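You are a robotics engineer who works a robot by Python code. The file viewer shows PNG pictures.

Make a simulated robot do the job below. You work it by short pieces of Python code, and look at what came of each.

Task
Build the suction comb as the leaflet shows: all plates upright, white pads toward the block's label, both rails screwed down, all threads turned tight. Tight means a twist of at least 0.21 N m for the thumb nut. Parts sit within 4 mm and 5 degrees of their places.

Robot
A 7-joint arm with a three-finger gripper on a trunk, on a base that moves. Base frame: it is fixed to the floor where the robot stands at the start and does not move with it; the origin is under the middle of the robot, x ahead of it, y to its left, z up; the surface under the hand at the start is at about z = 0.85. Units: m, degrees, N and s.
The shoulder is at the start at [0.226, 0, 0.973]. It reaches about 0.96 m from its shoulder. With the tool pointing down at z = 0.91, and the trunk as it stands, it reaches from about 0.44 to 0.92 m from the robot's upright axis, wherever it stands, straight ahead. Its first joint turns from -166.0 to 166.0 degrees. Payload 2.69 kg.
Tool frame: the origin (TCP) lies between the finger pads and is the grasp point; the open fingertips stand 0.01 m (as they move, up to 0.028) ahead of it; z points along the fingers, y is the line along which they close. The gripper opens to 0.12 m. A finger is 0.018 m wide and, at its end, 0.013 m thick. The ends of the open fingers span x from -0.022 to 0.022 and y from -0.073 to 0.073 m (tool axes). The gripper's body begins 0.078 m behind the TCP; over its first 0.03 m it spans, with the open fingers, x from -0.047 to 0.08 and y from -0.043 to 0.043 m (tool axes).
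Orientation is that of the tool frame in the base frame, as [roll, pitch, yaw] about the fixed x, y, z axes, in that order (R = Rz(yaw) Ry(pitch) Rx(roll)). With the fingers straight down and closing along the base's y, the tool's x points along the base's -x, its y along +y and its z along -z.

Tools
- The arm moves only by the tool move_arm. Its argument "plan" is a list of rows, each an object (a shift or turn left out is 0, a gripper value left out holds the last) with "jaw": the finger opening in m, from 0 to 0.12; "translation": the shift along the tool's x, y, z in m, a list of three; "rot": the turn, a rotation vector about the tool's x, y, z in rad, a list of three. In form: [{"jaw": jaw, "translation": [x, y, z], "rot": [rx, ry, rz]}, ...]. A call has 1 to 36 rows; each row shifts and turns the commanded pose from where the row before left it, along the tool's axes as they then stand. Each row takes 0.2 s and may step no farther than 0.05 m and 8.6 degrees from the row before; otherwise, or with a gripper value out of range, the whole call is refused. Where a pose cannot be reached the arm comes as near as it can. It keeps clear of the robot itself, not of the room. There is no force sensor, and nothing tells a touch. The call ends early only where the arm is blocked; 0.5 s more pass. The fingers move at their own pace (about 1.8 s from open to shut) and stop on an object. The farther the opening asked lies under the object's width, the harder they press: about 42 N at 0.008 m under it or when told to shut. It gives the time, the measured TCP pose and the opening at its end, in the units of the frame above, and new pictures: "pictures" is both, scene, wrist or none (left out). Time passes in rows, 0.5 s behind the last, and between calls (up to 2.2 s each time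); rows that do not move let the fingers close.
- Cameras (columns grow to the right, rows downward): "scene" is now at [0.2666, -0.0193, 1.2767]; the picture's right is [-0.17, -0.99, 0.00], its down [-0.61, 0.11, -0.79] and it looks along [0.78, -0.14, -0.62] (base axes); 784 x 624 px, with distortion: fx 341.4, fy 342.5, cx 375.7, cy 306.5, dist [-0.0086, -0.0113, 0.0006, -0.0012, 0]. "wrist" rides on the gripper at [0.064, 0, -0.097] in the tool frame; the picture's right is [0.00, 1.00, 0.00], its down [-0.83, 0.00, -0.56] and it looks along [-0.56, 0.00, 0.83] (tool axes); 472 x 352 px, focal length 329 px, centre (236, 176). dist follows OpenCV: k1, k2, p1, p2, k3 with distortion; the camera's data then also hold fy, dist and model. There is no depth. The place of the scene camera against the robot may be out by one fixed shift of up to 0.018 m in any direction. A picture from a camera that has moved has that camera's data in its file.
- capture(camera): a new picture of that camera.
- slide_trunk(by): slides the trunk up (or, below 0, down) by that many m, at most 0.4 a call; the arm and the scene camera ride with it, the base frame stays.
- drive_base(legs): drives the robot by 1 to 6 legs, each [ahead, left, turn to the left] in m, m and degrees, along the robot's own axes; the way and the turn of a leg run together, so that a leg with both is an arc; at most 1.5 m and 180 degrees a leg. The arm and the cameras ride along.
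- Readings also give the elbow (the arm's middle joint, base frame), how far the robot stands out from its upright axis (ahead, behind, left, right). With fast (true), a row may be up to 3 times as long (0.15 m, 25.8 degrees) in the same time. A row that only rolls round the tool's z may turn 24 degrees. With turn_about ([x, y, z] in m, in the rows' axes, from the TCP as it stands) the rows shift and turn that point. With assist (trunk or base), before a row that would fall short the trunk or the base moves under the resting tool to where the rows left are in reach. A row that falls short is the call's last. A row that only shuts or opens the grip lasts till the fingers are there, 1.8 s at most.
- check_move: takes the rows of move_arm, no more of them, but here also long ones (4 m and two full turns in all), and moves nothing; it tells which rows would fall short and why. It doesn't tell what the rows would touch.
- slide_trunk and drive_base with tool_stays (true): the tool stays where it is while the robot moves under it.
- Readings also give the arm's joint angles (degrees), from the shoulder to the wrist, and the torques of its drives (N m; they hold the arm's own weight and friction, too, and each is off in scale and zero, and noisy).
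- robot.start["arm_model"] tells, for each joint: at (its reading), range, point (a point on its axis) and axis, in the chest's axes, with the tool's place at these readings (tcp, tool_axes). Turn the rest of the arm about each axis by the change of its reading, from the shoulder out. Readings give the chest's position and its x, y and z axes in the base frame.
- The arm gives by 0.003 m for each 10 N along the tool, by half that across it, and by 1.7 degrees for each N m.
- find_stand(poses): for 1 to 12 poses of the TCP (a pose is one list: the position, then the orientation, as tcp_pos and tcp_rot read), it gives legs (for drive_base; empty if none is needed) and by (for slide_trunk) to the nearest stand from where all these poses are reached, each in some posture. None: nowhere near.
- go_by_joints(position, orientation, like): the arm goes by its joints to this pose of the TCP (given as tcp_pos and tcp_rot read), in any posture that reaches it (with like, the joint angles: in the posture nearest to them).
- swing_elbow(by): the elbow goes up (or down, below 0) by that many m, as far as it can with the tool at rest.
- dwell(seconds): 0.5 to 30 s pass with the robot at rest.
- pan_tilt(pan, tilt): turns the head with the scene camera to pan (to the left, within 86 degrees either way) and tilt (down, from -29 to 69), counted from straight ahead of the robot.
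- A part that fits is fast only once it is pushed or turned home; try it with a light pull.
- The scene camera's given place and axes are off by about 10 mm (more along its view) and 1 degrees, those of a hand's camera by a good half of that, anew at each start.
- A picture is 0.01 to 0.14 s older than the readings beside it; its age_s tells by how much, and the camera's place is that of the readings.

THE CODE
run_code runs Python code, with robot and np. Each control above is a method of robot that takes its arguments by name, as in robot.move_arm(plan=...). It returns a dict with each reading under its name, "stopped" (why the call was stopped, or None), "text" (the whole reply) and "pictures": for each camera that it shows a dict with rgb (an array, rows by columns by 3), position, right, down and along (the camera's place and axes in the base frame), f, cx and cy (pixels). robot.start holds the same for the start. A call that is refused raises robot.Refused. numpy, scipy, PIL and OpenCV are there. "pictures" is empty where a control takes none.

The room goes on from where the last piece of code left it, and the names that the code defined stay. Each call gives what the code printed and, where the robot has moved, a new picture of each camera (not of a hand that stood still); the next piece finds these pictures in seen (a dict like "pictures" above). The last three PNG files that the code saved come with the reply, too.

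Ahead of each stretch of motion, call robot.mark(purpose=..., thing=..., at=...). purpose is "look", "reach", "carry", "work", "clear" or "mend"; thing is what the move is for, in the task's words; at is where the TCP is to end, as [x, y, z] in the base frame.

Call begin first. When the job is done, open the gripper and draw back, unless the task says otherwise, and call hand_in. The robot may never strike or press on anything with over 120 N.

Request:
begin()

```text
The code runs in /workdir/runs/start0.
time: 0.0
tcp_pos: [0.5335, -0.137, 1.0424]
tcp_rot: [-180.0, 0.1, -180.0]
width: 0.1199
joint angles: [-39.4, 110.8, 52.5, 113.5, 53.3, 112.3, 91.3]
joint torques: [0.14, 12.18, -7.73, -4.42, -0.07, 0.19, -0.01]
elbow: [0.4983, 0.1871, 1.1192]
trunk travel left (down, up): [-0.55, 0.063]
robot x, y, heading: [0.0023, 0.0004, 0.1]
stands out: [0.591, 0.306, 0.306, 0.306]
chest position: [0.1265, 0.0003, 0.9729]
chest axes: [[1.0, 0.0, 0.0], [0.0, 1.0, 0.0], [0.0, 0.0, 1.0]]
head pan, tilt: [-9.9, 38.1]
at 0 s; pictures: scene, wrist
```

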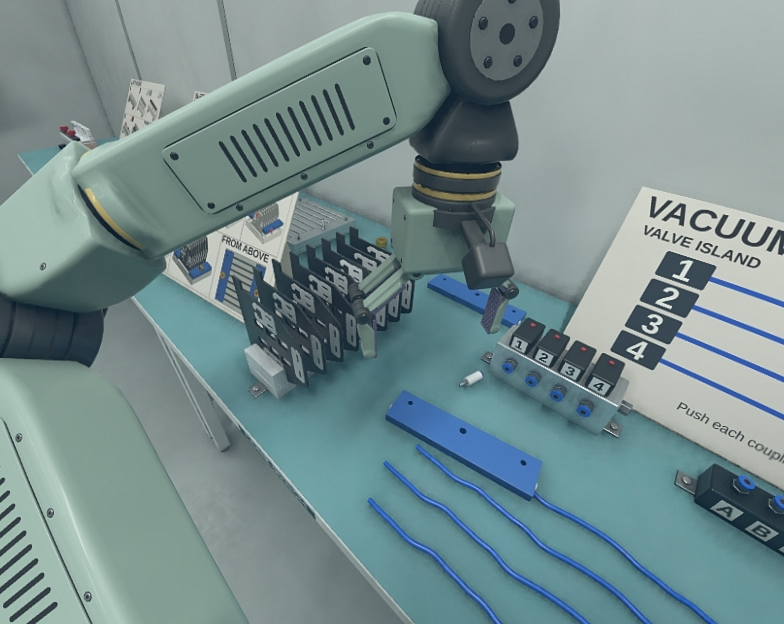

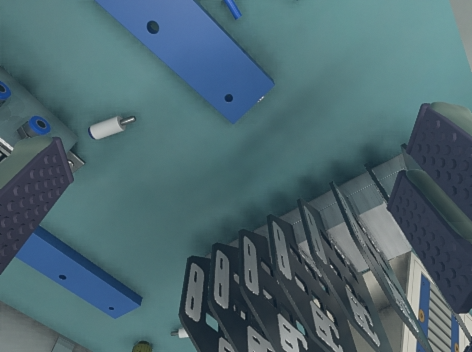

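```python
from PIL import Image
import cv2, json
print(robot.start.keys())
print(robot.start['text'])
print(robot.start['arm_model'])
for k,p in robot.start['pictures'].items():
    print(k,{a:b for a,b in p.items() if a!='rgb'})
def save(p,name,box=None,s=2):
    im=Image.fromarray(p['rgb'] if isinstance(p,dict) else p)
    if box: im=im.crop(box)
    im=im.resize((int(im.width*s),int(im.height*s)),Image.LANCZOS)
    im.save(name)
P=robot.start['pictures']
save(P['scene'],'a.png',(100,60,440,420),4)
save(P['wrist'],'b.png',None,3)
```

```text
dict_keys(['stopped', 'text', 'time', 'tcp_pos', 'tcp_rot', 'width', 'joint angles', 'joint torques', 'elbow', 'trunk travel left (down, up)', 'robot x, y, heading', 'stands out', 'chest position', 'chest axes', 'head pan, tilt', 'pictures', 'arm_model'])
time: 0.0
tcp_pos: [0.5335, -0.137, 1.0424]
tcp_rot: [-180.0, 0.1, -180.0]
width: 0.1199
joint angles: [-39.4, 110.8, 52.5, 113.5, 53.3, 112.3, 91.3]
joint torques: [0.14, 12.18, -7.73, -4.42, -0.07, 0.19, -0.01]
elbow: [0.4983, 0.1871, 1.1192]
trunk travel left (down, up): [-0.55, 0.063]
robot x, y, heading: [0.0023, 0.0004, 0.1]
stands out: [0.591, 0.306, 0.306, 0.306]
chest position: [0.1265, 0.0003, 0.9729]
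chest axes: [[1.0, 0.0, 0.0], [0.0, 1.0, 0.0], [0.0, 0.0, 1.0]]
head pan, tilt: [-9.9, 38.1]
{'at': [-39.43, 110.82, 52.48, 113.5, 53.28, 112.32, 91.32], 'range': [[-164.0, 164.0], [-66.0, 124.0], [-147.0, 147.0], [2.0, 147.0], [-164.0, 164.0], [-115.0, 115.0], [-172.0, 172.0]], 'point': [[0.1, 0.0, 0.1], [0.1, 0.0, 0.0], [0.178, 0.0641, 0.0384], [0.3718, 0.1873, 0.148], [0.4023, 0.0894, 0.2114], [0.4073, -0.137, 0.3044], [0.4073, -0.137, 0.2344]], 'axis': [[0.0, 0.0, -1.0], [0.6352, -0.7724, 0.0], [0.7219, 0.5937, 0.3555], [0.6046, -0.2913, -0.7414], [0.0208, -0.9247, 0.3802], [0.9997, 0.0225, 0.0], [0.0, -0.0004, -1.0]], 'slides': [False, False, False, False, False, False, False], 'tcp': [0.4073, -0.1371, 0.069], 'tool_axes': [[-1.0, 0.0005, 0.0], [0.0005, 1.0, -0.0004], [0.0, -0.0004, -1.0]]}
scene {'position': array([ 0.2666, -0.0193,  1.2767]), 'right': array([-0.1719, -0.9851,  0.    ]), 'down': array([-0.6082,  0.1061, -0.7867]), 'along': array([ 0.775 , -0.1352, -0.6174]), 'f': 341.4, 'cx': 375.7, 'cy': 306.5, 'fy': 342.5, 'dist': array([-0.0086, -0.0113,  0.0006, -0.0012,  0.    ]), 'model': 'radial', 'age_s': 0.098}
wrist {'position': array([ 0.4688, -0.1363,  1.1401]), 'right': array([-0.0047,  1.    , -0.0015]), 'down': array([0.831 , 0.0048, 0.5562]), 'along': array([ 0.5562,  0.0014, -0.8311]), 'f': 328.8, 'cx': 236.0, 'cy': 176.0, 'age_s': 0.091}
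at 0 s; pictures: a.png, b.png
```

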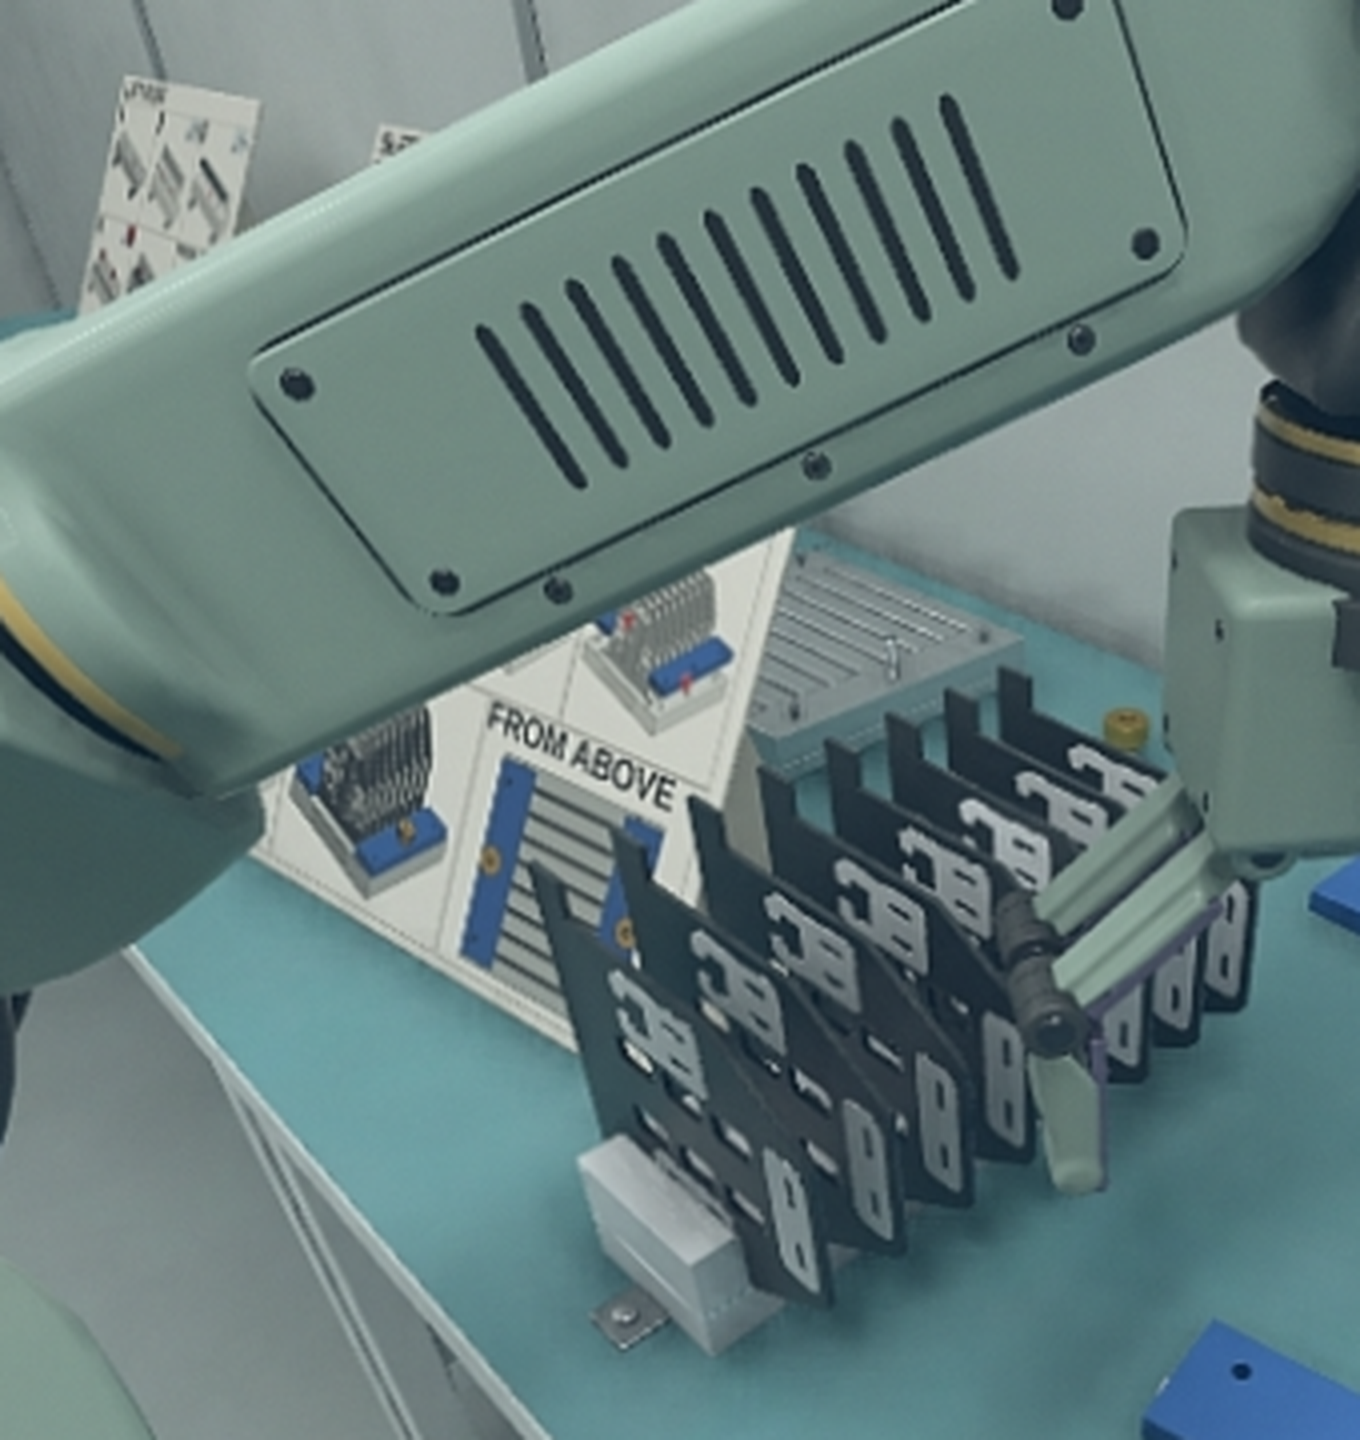

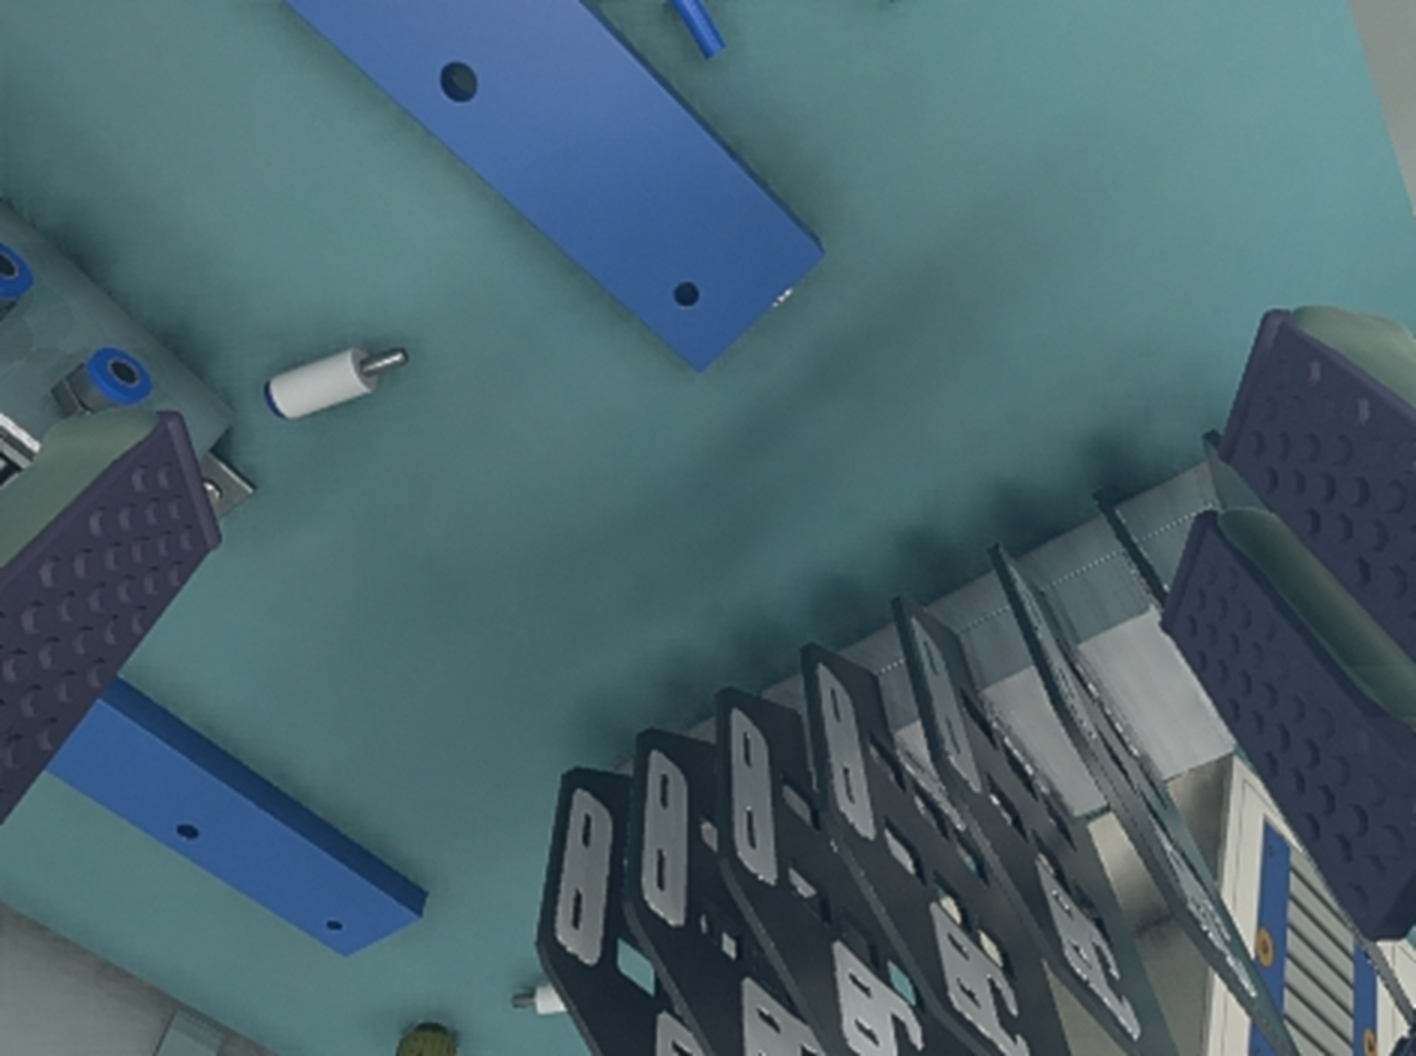

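```python
robot.mark(purpose="look", thing="leaflet and block", at=[0.5335,-0.137,1.0424])
r=robot.pan_tilt(pan=25,tilt=30)
print(r['text'])
save(r['pictures']['scene'],'a.png',None,2)
```

```text
time: 1.4
tcp_pos: [0.5335, -0.137, 1.0424]
tcp_rot: [-180.0, 0.1, -180.0]
width: 0.1199
joint angles: [-39.4, 110.8, 52.5, 113.5, 53.3, 112.3, 91.3]
joint torques: [0.06, 12.2, -7.69, -4.39, -0.06, 0.17, -0.01]
elbow: [0.4983, 0.1871, 1.1192]
trunk travel left (down, up): [-0.55, 0.063]
robot x, y, heading: [0.0023, 0.0004, 0.1]
stands out: [0.591, 0.306, 0.306, 0.306]
chest position: [0.1265, 0.0003, 0.9729]
chest axes: [[1.0, 0.0, 0.0], [0.0, 1.0, 0.0], [0.0, 0.0, 1.0]]
head pan, tilt: [25.0, 29.9]
at 1 s; pictures: scene, wrist, a.png
```

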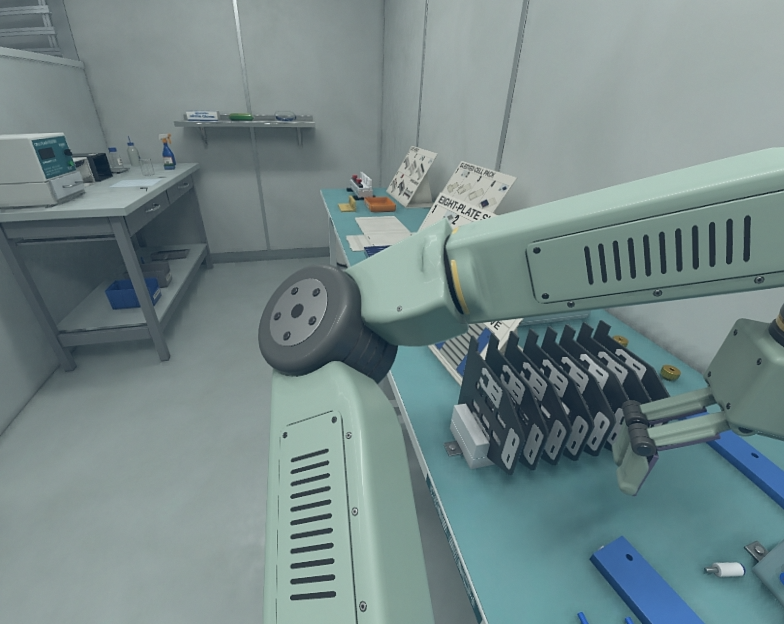

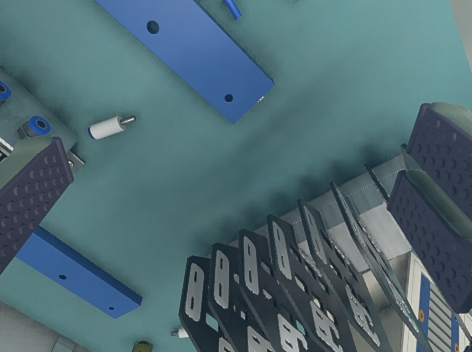

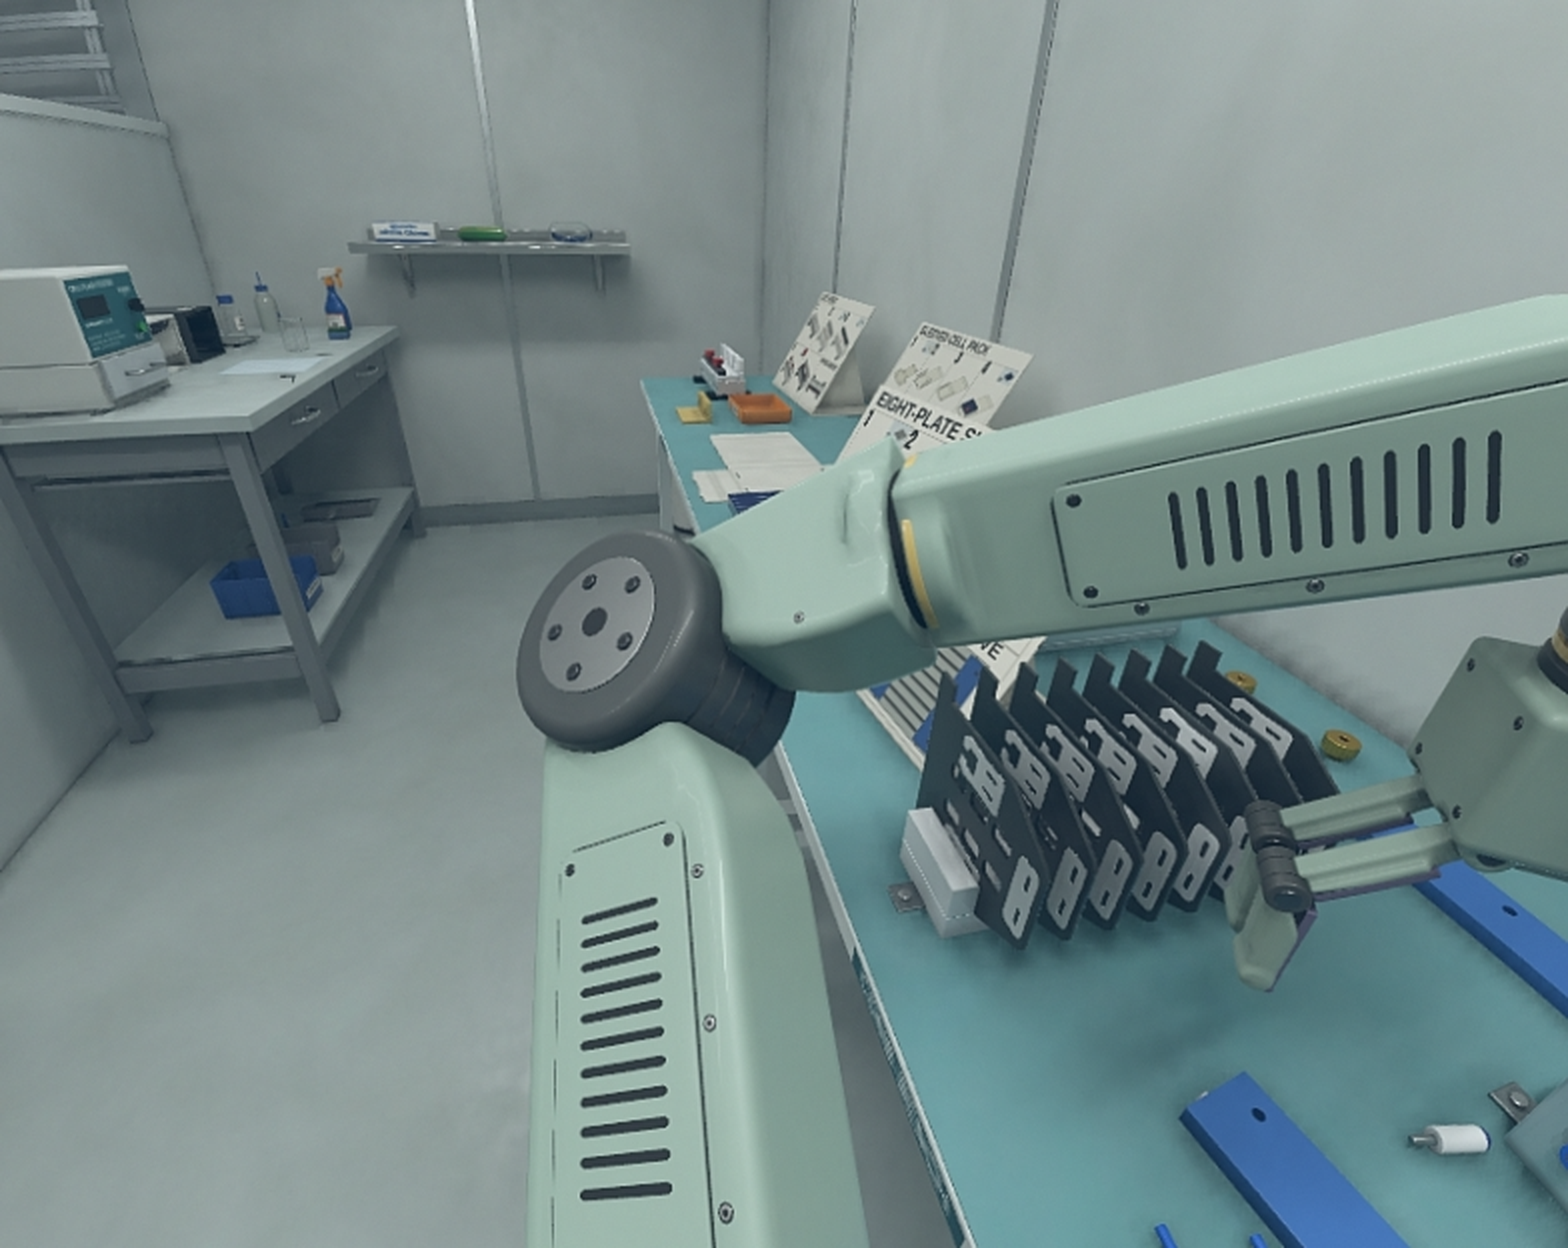

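```python
from scipy.spatial.transform import Rotation as Rot
np.set_printoptions(precision=4,suppress=True,linewidth=160)
def ray(p,u,v):
    if 'dist' in p and p.get('dist') is not None:
        K=np.array([[p['f'],0,p['cx']],[0,p.get('fy',p['f']),p['cy']],[0,0,1]])
        x,y=cv2.undistortPoints(np.array([[[u,v]]],float),K,np.array(p['dist'],float))[0,0]
    else:
        x,y=(u-p['cx'])/p['f'],(v-p['cy'])/p['f']
    d=x*np.array(p['right'])+y*np.array(p['down'])+np.array(p['along'])
    return np.array(p['position']),d/np.linalg.norm(d)
def hit(p,u,v,z=0.85):
    o,d=ray(p,u,v); return o+d*(z-o[2])/d[2]
def proj(p,X):
    X=np.atleast_2d(np.array(X,float))-np.array(p['position'])
    c=np.stack([X@p['right'],X@p['down'],X@p['along']],1)
    x,y=c[:,0]/c[:,2],c[:,1]/c[:,2]
    if p.get('dist') is not None:
        k1,k2,p1,p2,k3=p['dist']; r2=x*x+y*y; g=1+k1*r2+k2*r2**2+k3*r2**3
        x,y=x*g+2*p1*x*y+p2*(r2+2*x*x), y*g+p1*(r2+2*y*y)+2*p2*x*y
    return np.stack([p['f']*x+p['cx'],p.get('fy',p['f'])*y+p['cy']],1)
def tri(obs):
    A=np.zeros((3,3));b=np.zeros(3);rs=[]
    for p,u,v in obs:
        o,d=ray(p,u,v);M=np.eye(3)-np.outer(d,d);A+=M;b+=M@o;rs.append((o,M))
    X=np.linalg.solve(A,b)
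    return X,[round(float(np.linalg.norm(M@(X-o))),4) for o,M in rs]
S0=P['scene'];W0=P['wrist'];S1=r['pictures']['scene']
for n,uv in dict(edge1=(135,297),edge2=(413,622),edge3=(240,425),rackL=(279,398),rail1a=(404,396),rail1b=(535,497),rail2=(430,290),leaf_bl=(163,275),leaf_b=(244,322),blk1=(293,258),blk2=(357,228),nut=(381,245),back=(370,225),back2=(570,303)).items():
    print(n,hit(S0,*uv))
for n,uv in dict(edge1=(320,190),edge2=(485,622),rackL=(473,468),nut1=(620,343),nut2=(670,375),back=(610,312),back2=(700,370),blk=(588,320),blk2=(520,326)).items():
    print(n,hit(S1,*uv))
print(tri([(S0,410.5,402.5),(W0,228.5,98)]),tri([(S0,463,431),(W0,153,27)]))
```

```text
edge1 [0.9218 0.3819 0.85  ]
edge2 [ 0.3255 -0.0655  0.85  ]
edge3 [0.5699 0.1214 0.85  ]
rackL [0.6075 0.0695 0.85  ]
rail1a [ 0.5786 -0.1174  0.85  ]
rail1b [ 0.4089 -0.237   0.85  ]
rail2 [ 0.8387 -0.2381  0.85  ]
leaf_bl [1.0021 0.3494 0.85  ]
leaf_b [0.7984 0.1438 0.85  ]
blk1 [1.028  0.0552 0.85  ]
blk2 [ 1.1689 -0.1224  0.85  ]
nut [ 1.0568 -0.1713  0.85  ]
back [ 1.1822 -0.1623  0.85  ]
back2 [ 0.745  -0.5099  0.85  ]
edge1 [2.1563 1.3225 0.85  ]
edge2 [0.4325 0.0067 0.85  ]
rackL [0.6015 0.0534 0.85  ]
nut1 [ 1.044  -0.1835  0.85  ]
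nut2 [ 0.9627 -0.2599  0.85  ]
back [ 1.189  -0.1792  0.85  ]
back2 [ 1.0064 -0.3209  0.85  ]
blk [ 1.1216 -0.1247  0.85  ]
blk2 [1.0224 0.0254 0.85  ]
(array([ 0.5996, -0.1407,  0.7968]), [0.0045, 0.0045]) (array([ 0.5258, -0.2057,  0.8132]), [0.0074, 0.0074])
at 1 s; pictures: none, as the robot has not moved
```

```python
r=robot.pan_tilt(pan=-25,tilt=62)
S2=r['pictures']['scene']
save(S2,'a.png',None,2)
print(hit(S0,222,448,0.0),hit(S1,330,360,0),hit(S1,212,266,0),hit(S1,165,360,0))
```

```text
[1.0795 0.4588 0.    ] [1.6058 0.9758 0.    ] [2.3405 2.7445 0.    ] [1.1876 1.8712 0.    ]
at 3 s; pictures: scene, wrist, a.png
```

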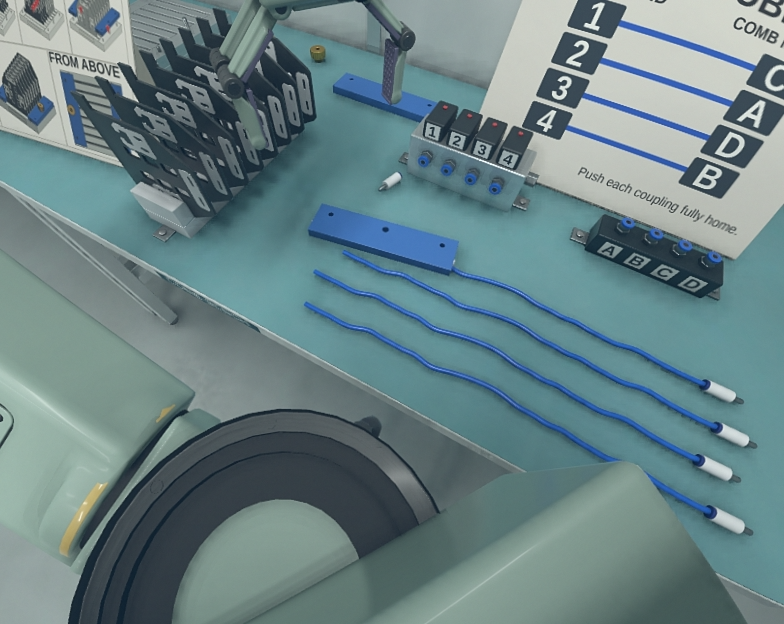

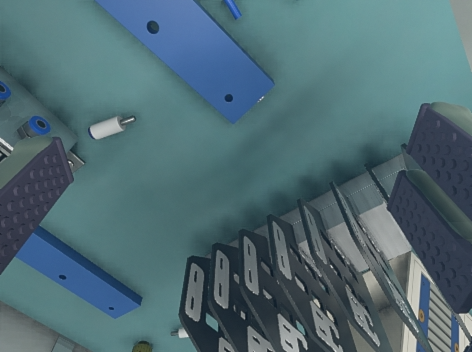

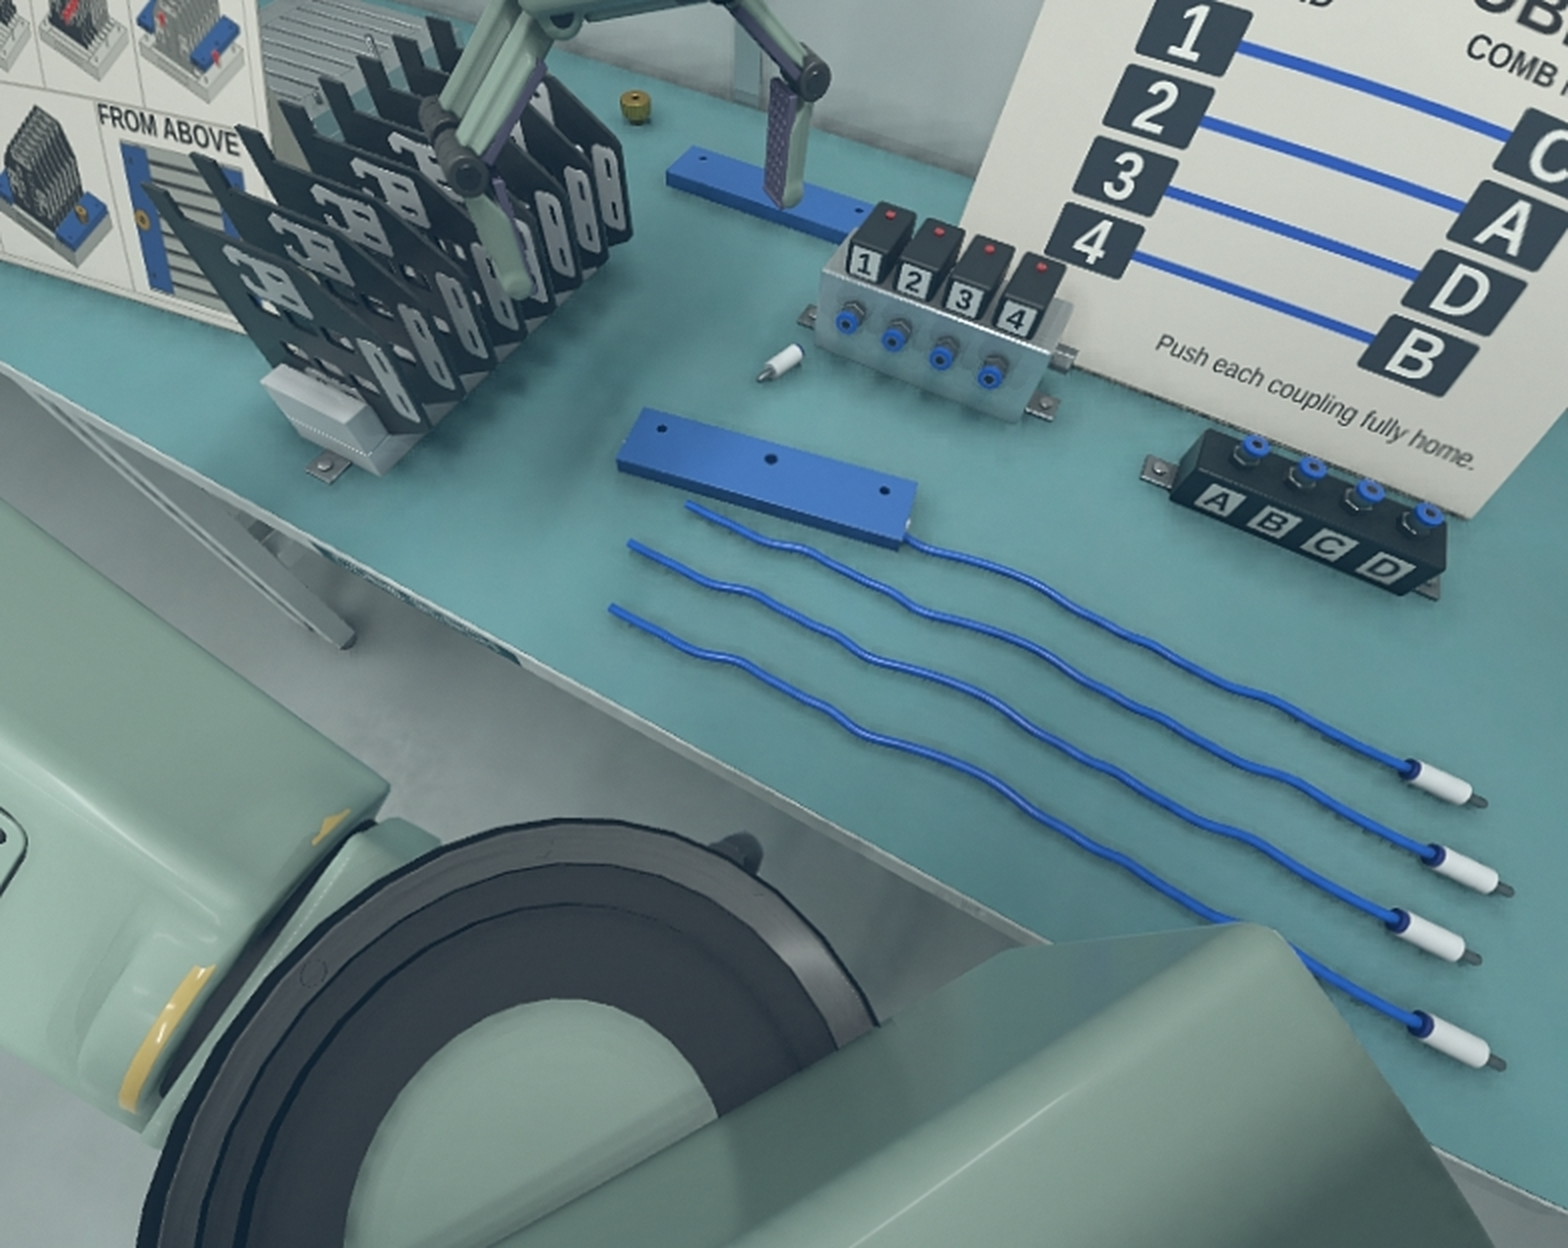

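```python
AM=robot.start['arm_model']
q0=np.array(AM['at']);QR=np.array(AM['range']);JP=np.array(AM['point']);JA=np.array(AM['axis']);JA/=np.linalg.norm(JA,axis=1)[:,None]
TCP0=np.array(AM['tcp']);TA0=np.array(AM['tool_axes']).T
def rv(a,ang):
    K=np.array([[0,-a[2],a[1]],[a[2],0,-a[0]],[-a[1],a[0],0]]);return np.eye(3)+np.sin(ang)*K+(1-np.cos(ang))*K@K
def fk(q,full=False):
    R=np.eye(3);t=np.zeros(3);pts=[];axs=[]
    for i in range(7):
        pts.append(R@JP[i]+t);axs.append(R@JA[i])
        Ri=rv(JA[i],np.radians(q[i]-q0[i]));ti=JP[i]-Ri@JP[i]
        t=R@ti+t;R=R@Ri
    p=R@TCP0+t;Rt=R@TA0
    return (p,Rt,np.array(pts),np.array(axs)) if full else (p,Rt)
print(fk(np.zeros(7),True))
print(fk([0,90,0,0,0,0,0],True))
for n,s in (('S0',S0),('S1',S1),('S2',S2)): print(n,s['position'],s['along'])
O=np.array([0.3255,-0.0655,0]);U=np.array([0.8,0.6,0]);V=np.array([0.6,-0.8,0])
def uv(X): X=np.array(X)-O; return np.array([X@U,X@V,X[2]])
for uvp in [(0,183),(262,329),(525,470),(783,602)]: print(uv(hit(S2,*uvp)))
print('leg',uv(hit(S2,172,322,0)))
print('leaf bottom',uv(hit(S2,0,130)),uv(hit(S2,120,165)))
save(S1,'a.png',(380,130,700,480),4)
save(S2,'b.png',(0,0,330,250),4)
```

```text
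(array([ 0.1001, -0.    , -0.9555]), array([[-1.    ,  0.    ,  0.0002],
       [ 0.    ,  1.    , -0.0001],
       [-0.0002, -0.0001, -1.    ]]), array([[ 0.1   ,  0.    ,  0.1   ],
       [ 0.1   ,  0.    ,  0.    ],
       [ 0.1   , -0.    , -0.108 ],
       [ 0.1352, -0.0001, -0.36  ],
       [ 0.0999, -0.    , -0.4753],
       [ 0.1   ,  0.    , -0.7201],
       [ 0.1001,  0.    , -0.7901]]), array([[ 0.    ,  0.    , -1.    ],
       [ 0.0001, -1.    ,  0.    ],
       [ 0.0001,  0.    , -1.    ],
       [-0.    , -1.    ,  0.    ],
       [ 0.0001, -0.0001, -1.    ],
       [-0.    , -1.    ,  0.0001],
       [ 0.0002, -0.0001, -1.    ]]))
(array([1.0555, 0.    , 0.0001]), array([[ 0.0002,  0.    ,  1.    ],
       [ 0.0001,  1.    , -0.    ],
       [-1.    ,  0.0001,  0.0002]]), array([[ 0.1   ,  0.    ,  0.1   ],
       [ 0.1   ,  0.    ,  0.    ],
       [ 0.208 , -0.    ,  0.    ],
       [ 0.46  , -0.0001,  0.0352],
       [ 0.5753, -0.    , -0.0001],
       [ 0.8201,  0.0001,  0.    ],
       [ 0.8901,  0.0001,  0.0001]]), array([[ 0.    ,  0.    , -1.    ],
       [ 0.0001, -1.    ,  0.    ],
       [ 1.    ,  0.0001,  0.0001],
       [ 0.    , -1.    , -0.0001],
       [ 1.    , -0.    ,  0.0001],
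       [-0.0001, -1.    , -0.0001],
       [ 1.    , -0.    ,  0.0002]]))
S0 [ 0.2666 -0.0193  1.2767] [ 0.775  -0.1352 -0.6174]
S1 [0.264  0.0503 1.2932] [ 0.7855  0.3657 -0.4992]
S2 [ 0.2285 -0.0337  1.2362] [ 0.4267 -0.1984 -0.8823]
[0.6959 0.0085 0.85  ]
[0.148  0.0036 0.85  ]
[-0.1861  0.0033  0.85  ]
[-0.4528  0.0022  0.85  ]
leg [0.941  0.0491 0.    ]
leaf bottom [0.8353 0.0958 0.85  ] [0.5408 0.1319 0.85  ]
at 3 s; pictures: a.png, b.png
```

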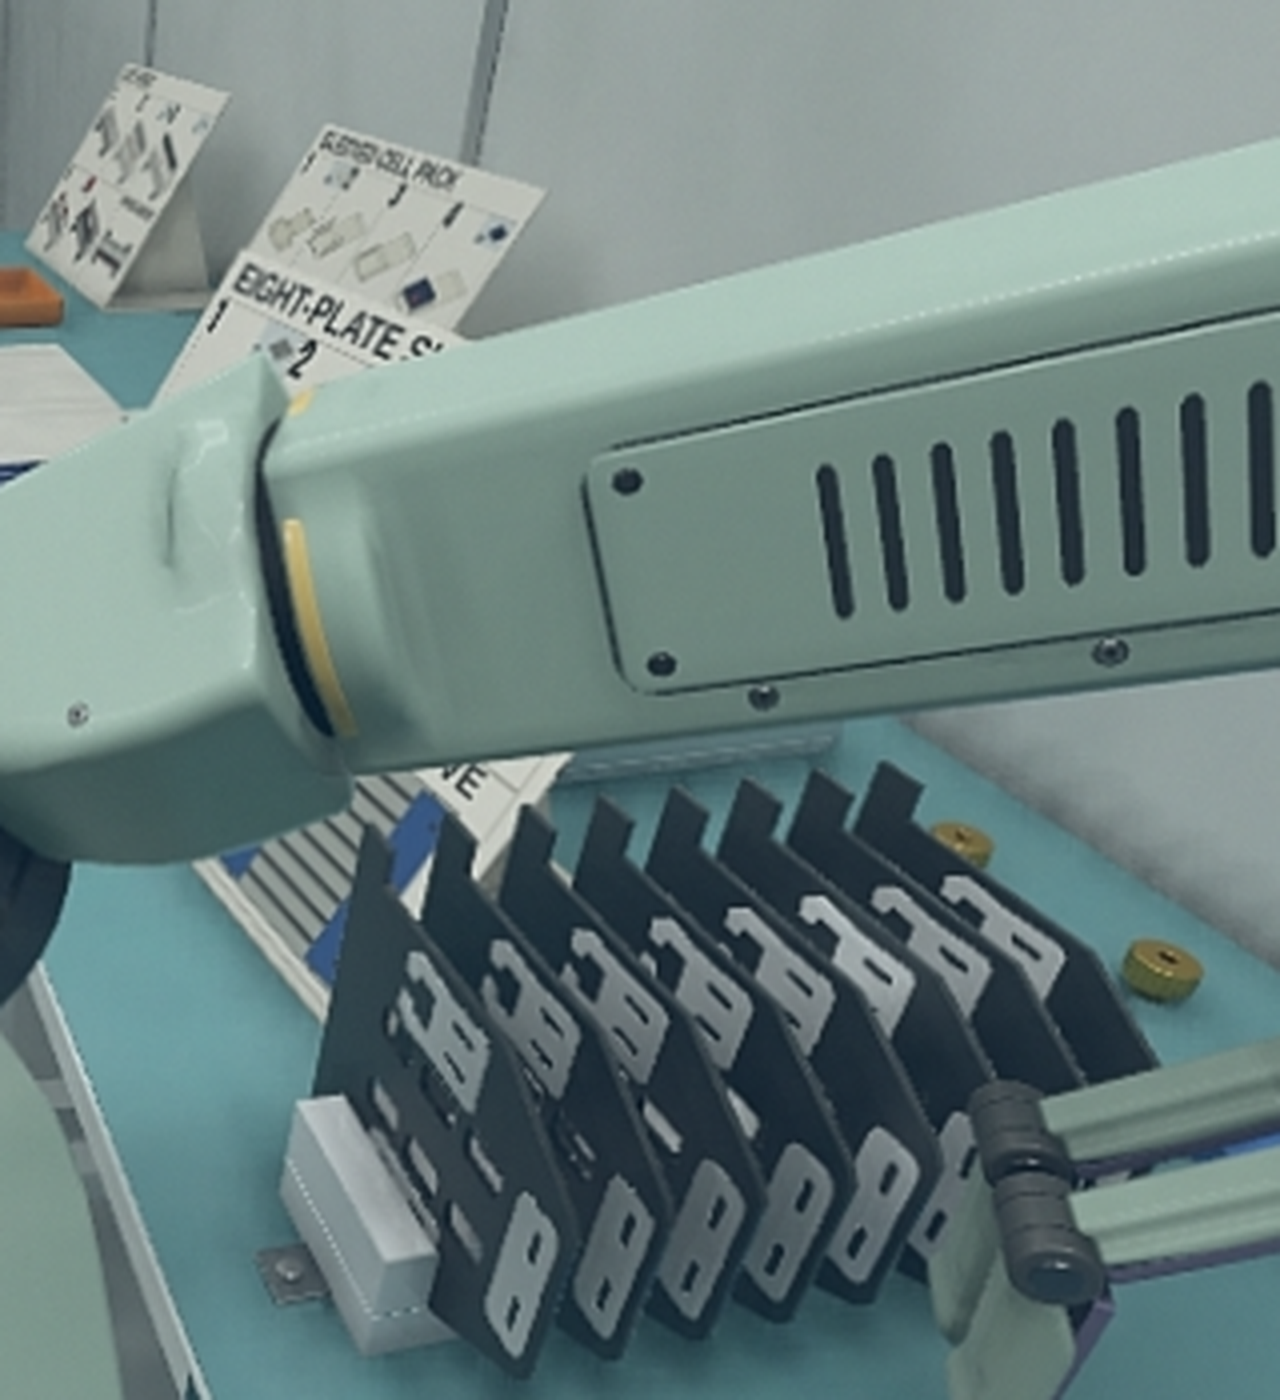

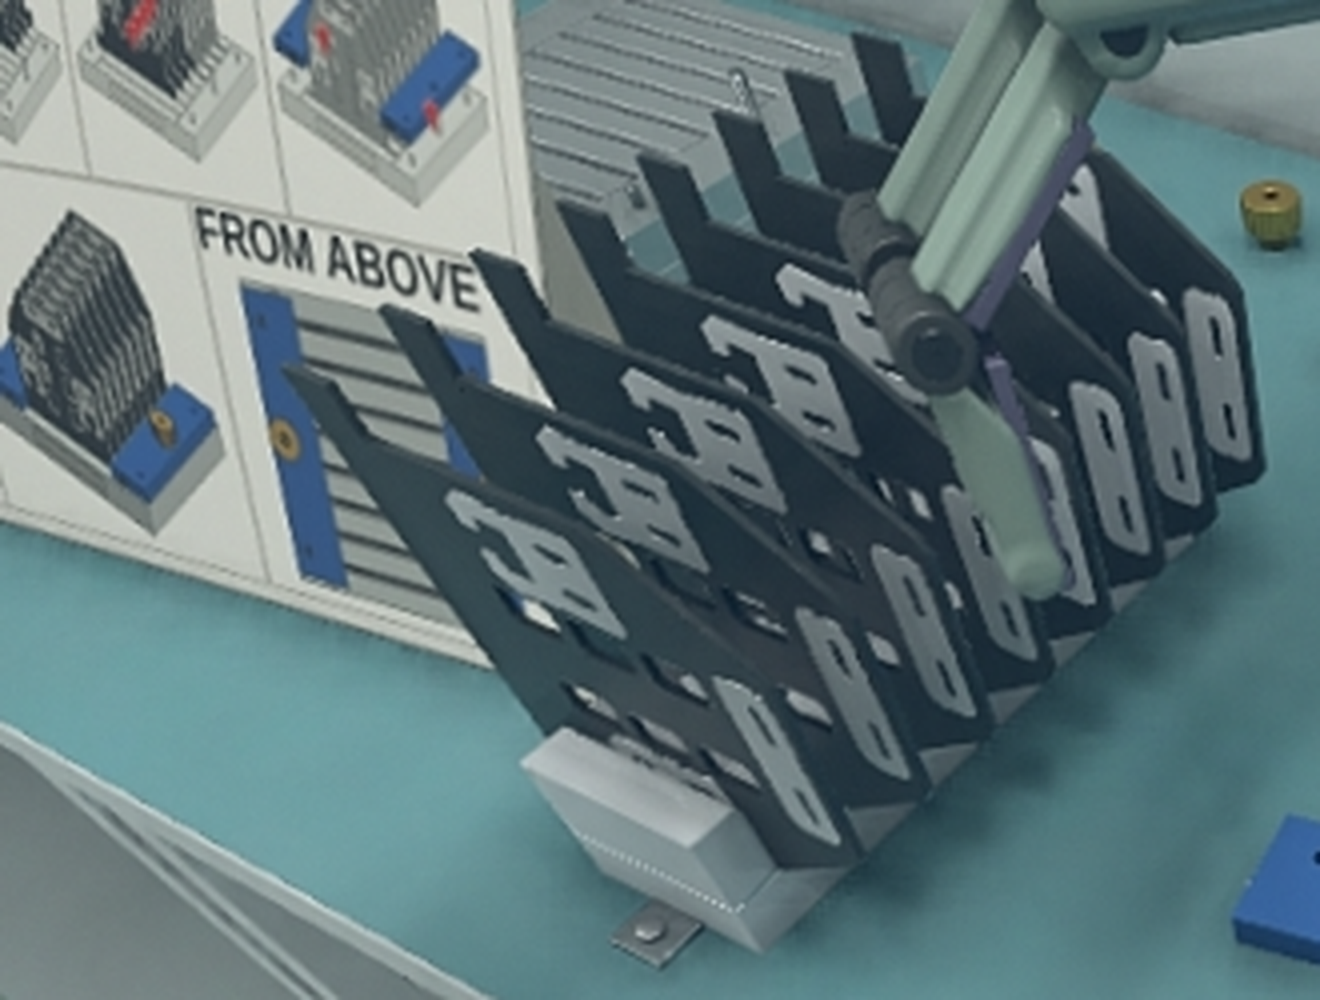

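```python
RT=np.array([V,U,[0,0,1.]]).T  # bench frame axes (X depth, Y left)
def toT(X): return (np.array(X)-O)@RT
def toB(X): return np.array(X)@RT.T+O
def hitpl(p,u,v,X0,n):
    o,d=ray(p,u,v); return o+d*((np.array(X0)-o)@n)/(d@n)
a=hit(S2,0,130);b=hit(S2,120,165);print(toT(a),toT(b))
a0=hit(S0,163,275);b0=hit(S0,244,322);print(toT(a0),toT(b0))
e=(a-b)/np.linalg.norm(a-b)
for tilt in (15,20,25,30):
    h=np.cross(e,[0,0,1.]); h*=np.sign(h@V)
    up=np.cos(np.radians(tilt))*np.array([0,0,1.])+np.sin(np.radians(tilt))*h
    n=np.cross(e,up)
    print(tilt,[toT(hitpl(s,u_,v_,b,n)).round(3) for s,u_,v_ in ((S2,131,0),(S2,137,72),(S0,299,192),(S0,286,245),(S1,440,193),(S1,419,228))])
# rack
for uvp in [(190,237),(228,203)]: print('rack',toT(hit(S2,*uvp)))
print(toT(hit(S0,279,398)),toT(hit(S1,473,468)))
print('blk',[toT(hit(S0,*p_,0.885)).round(3) for p_ in ((356,220),(292,246),(302,197))])
print('rails',[toT(hit(S2,*p_,0.865)).round(3) for p_ in ((331,214),(385,229),(442,245),(351,79),(429,105))])
for Xp in (0.09,0.1,0.11):
    print([toT(hitpl(S2,*p_,toB([Xp,0,0]),V)).round(3) for p_ in ((71,92),(82,94),(92,112),(142,126),(197,179),(212,215))])
```

```text
[0.0958 0.8353 0.85  ] [0.1319 0.5408 0.85  ]
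[0.074  0.7903 0.85  ] [0.1163 0.504  0.85  ]
15 [array([0.208, 0.409, 1.071]), array([0.185, 0.434, 0.997]), array([0.215, 0.407, 1.098]), array([0.19 , 0.427, 1.013]), array([0.179, 0.773, 1.129]), array([0.149, 0.816, 1.037])]
20 [array([0.223, 0.433, 1.062]), array([0.194, 0.451, 0.989]), array([0.232, 0.432, 1.087]), array([0.2  , 0.444, 1.003]), array([0.197, 0.817, 1.12 ]), array([0.16 , 0.846, 1.028])]
25 [array([0.238, 0.457, 1.054]), array([0.203, 0.467, 0.981]), array([0.249, 0.457, 1.077]), array([0.209, 0.46 , 0.994]), array([0.215, 0.861, 1.11 ]), array([0.17 , 0.876, 1.018])]
30 [array([0.253, 0.481, 1.045]), array([0.211, 0.482, 0.974]), array([0.265, 0.481, 1.067]), array([0.218, 0.475, 0.985]), array([0.233, 0.905, 1.101]), array([0.18 , 0.904, 1.009])]
rack [0.0713 0.3284 0.85  ]
rack [0.1491 0.323  0.85  ]
[0.0612 0.3066 0.85  ] [0.0705 0.2921 0.85  ]
blk [array([0.534, 0.624, 0.885]), array([0.325, 0.629, 0.885]), array([0.538, 0.872, 0.885])]
rails [array([0.193, 0.163, 0.865]), array([0.205, 0.082, 0.865]), array([0.217, 0.   , 0.865]), array([0.506, 0.311, 0.865]), array([0.5  , 0.145, 0.865])]
[array([0.09 , 0.408, 1.028]), array([0.09 , 0.386, 1.031]), array([0.09 , 0.393, 1.009]), array([0.09 , 0.306, 1.018]), array([0.09 , 0.261, 0.968]), array([0.09 , 0.273, 0.905])]
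[array([0.1  , 0.435, 1.016]), array([0.1  , 0.411, 1.02 ]), array([0.1  , 0.419, 0.996]), array([0.1  , 0.327, 1.006]), array([0.1  , 0.279, 0.953]), array([0.1  , 0.293, 0.886])]
[array([0.11 , 0.462, 1.004]), array([0.11 , 0.437, 1.008]), array([0.11 , 0.445, 0.983]), array([0.11 , 0.348, 0.993]), array([0.11 , 0.298, 0.937]), array([0.11 , 0.312, 0.867])]
at 3 s; pictures: none, as the robot has not moved
```

```python
from scipy.optimize import least_squares
L1,L2,EO,LW=0.36,0.36,0.0352,0.2355
def Rx(a): c,s=np.cos(a),np.sin(a);return np.array([[1,0,0],[0,c,-s],[0,s,c]])
def Ry(a): c,s=np.cos(a),np.sin(a);return np.array([[c,0,s],[0,1,0],[-s,0,c]])
def Rz(a): c,s=np.cos(a),np.sin(a);return np.array([[c,-s,0],[s,c,0],[0,0,1]])
TZ=np.diag([-1.,1,-1])
LL=np.hypot(L1,EO);AO=np.arctan2(EO,L1)
def wrap(a): return (a+180)%360-180
def ik(p,R,psi):
    # p rel. to shoulder, chest axes; psi: 0 elbow up, + to the left. returns list of q
    w=p-LW*R[:,2];d=np.linalg.norm(w)
    if d>2*LL-1e-4: return []
    half=np.arccos(d/2/LL); q4=2*half+2*AO*0
    n=w/d;up=np.array([0,0,1.])-n[2]*n;up/=np.linalg.norm(up);lf=np.cross(up,n)
    s=np.cos(psi)*up+np.sin(psi)*lf
    E=w/2+s*LL*np.sin(half)
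    # local geometry (shoulder frame after j3): elbow at (EO,0,-L1)
    best=None
    a=E/LL;b=np.cross(np.cross(a,s),a);b/=np.linalg.norm(b)  # outward normal
    out=[]
    for sg in (1,-1):
        ua=np.cos(AO)*a-sg*np.sin(AO)*b; ox=sg*(np.cos(AO)*b)+np.sin(AO)*a
        R3=np.stack([ox,np.cross(-ua,ox),-ua],1)
        wl=R3.T@(w-E); a4=np.arctan2(wl[0],-wl[2])-np.arctan2(-EO,L2)
        q4=np.degrees(a4)
        if not(QR[3,0]<=q4<=QR[3,1]): continue
        q2=np.arccos(np.clip(-ua[2],-1,1));q1=-np.arctan2(ua[1],ua[0])
        M=(Rz(-q1)@Ry(-q2)).T@R3;q3=-np.arctan2(M[1,0],M[0,0])
        R4=R3@Ry(-a4);M=R4.T@R@TZ.T
        # M=Rz(-q5)Ry(-q6)Rz(-q7)
        for s6 in (1,-1):
            q6=s6*np.arccos(np.clip(M[2,2],-1,1))
            q5=-np.arctan2(-M[1,2]*s6,-M[0,2]*s6)
            N=(Rz(-q5)@Ry(-q6)).T@M;q7=-np.arctan2(N[1,0],N[0,0])
            q=np.degrees([q1,q2,q3,a4,q5,q6,q7])
            out.append((q,E))
    return out
p_,R_=fk(q0);print(p_)
for ps in (60,70,80,90): print(ps,[(q.round(1),E.round(3)) for q,E in ik(p_-[0.1,0,0],R_,np.radians(ps))])
q=ik(p_-[0.1,0,0],R_,1.3)[0][0];print(fk(q))
```

```text
[ 0.4073 -0.1371  0.069 ]
60 [(array([-56.1, 132.7,  60.9, 113.5,  40. ,  93.3, 109.5]), array([0.167, 0.193, 0.257])), (array([ -56.1,  132.7,   60.9,  113.5, -140. ,  -93.3,  -70.5]), array([0.167, 0.193, 0.257]))]
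70 [(array([-50.7, 125.5,  58.8, 113.5,  44.9,  99. , 103.3]), array([0.202, 0.2  , 0.224])), (array([ -50.7,  125.5,   58.8,  113.5, -135.1,  -99. ,  -76.7]), array([0.202, 0.2  , 0.224]))]
80 [(array([-45.4, 118.4,  56.1, 113.5,  49.1, 105.1,  97.5]), array([0.237, 0.198, 0.189])), (array([ -45.4,  118.4,   56.1,  113.5, -130.9, -105.1,  -82.5]), array([0.237, 0.198, 0.189]))]
90 [(array([-40. , 111.6,  52.9, 113.5,  52.9, 111.6,  91.9]), array([0.268, 0.189, 0.152])), (array([ -40. ,  111.6,   52.9,  113.5, -127.1, -111.6,  -88.1]), array([0.268, 0.189, 0.152]))]
(array([ 0.4073, -0.1371,  0.0691]), array([[-1.    ,  0.0004, -0.    ],
       [ 0.0004,  1.    , -0.0002],
       [ 0.    , -0.0002, -1.    ]]))
at 3 s; pictures: none, as the robot has not moved
```

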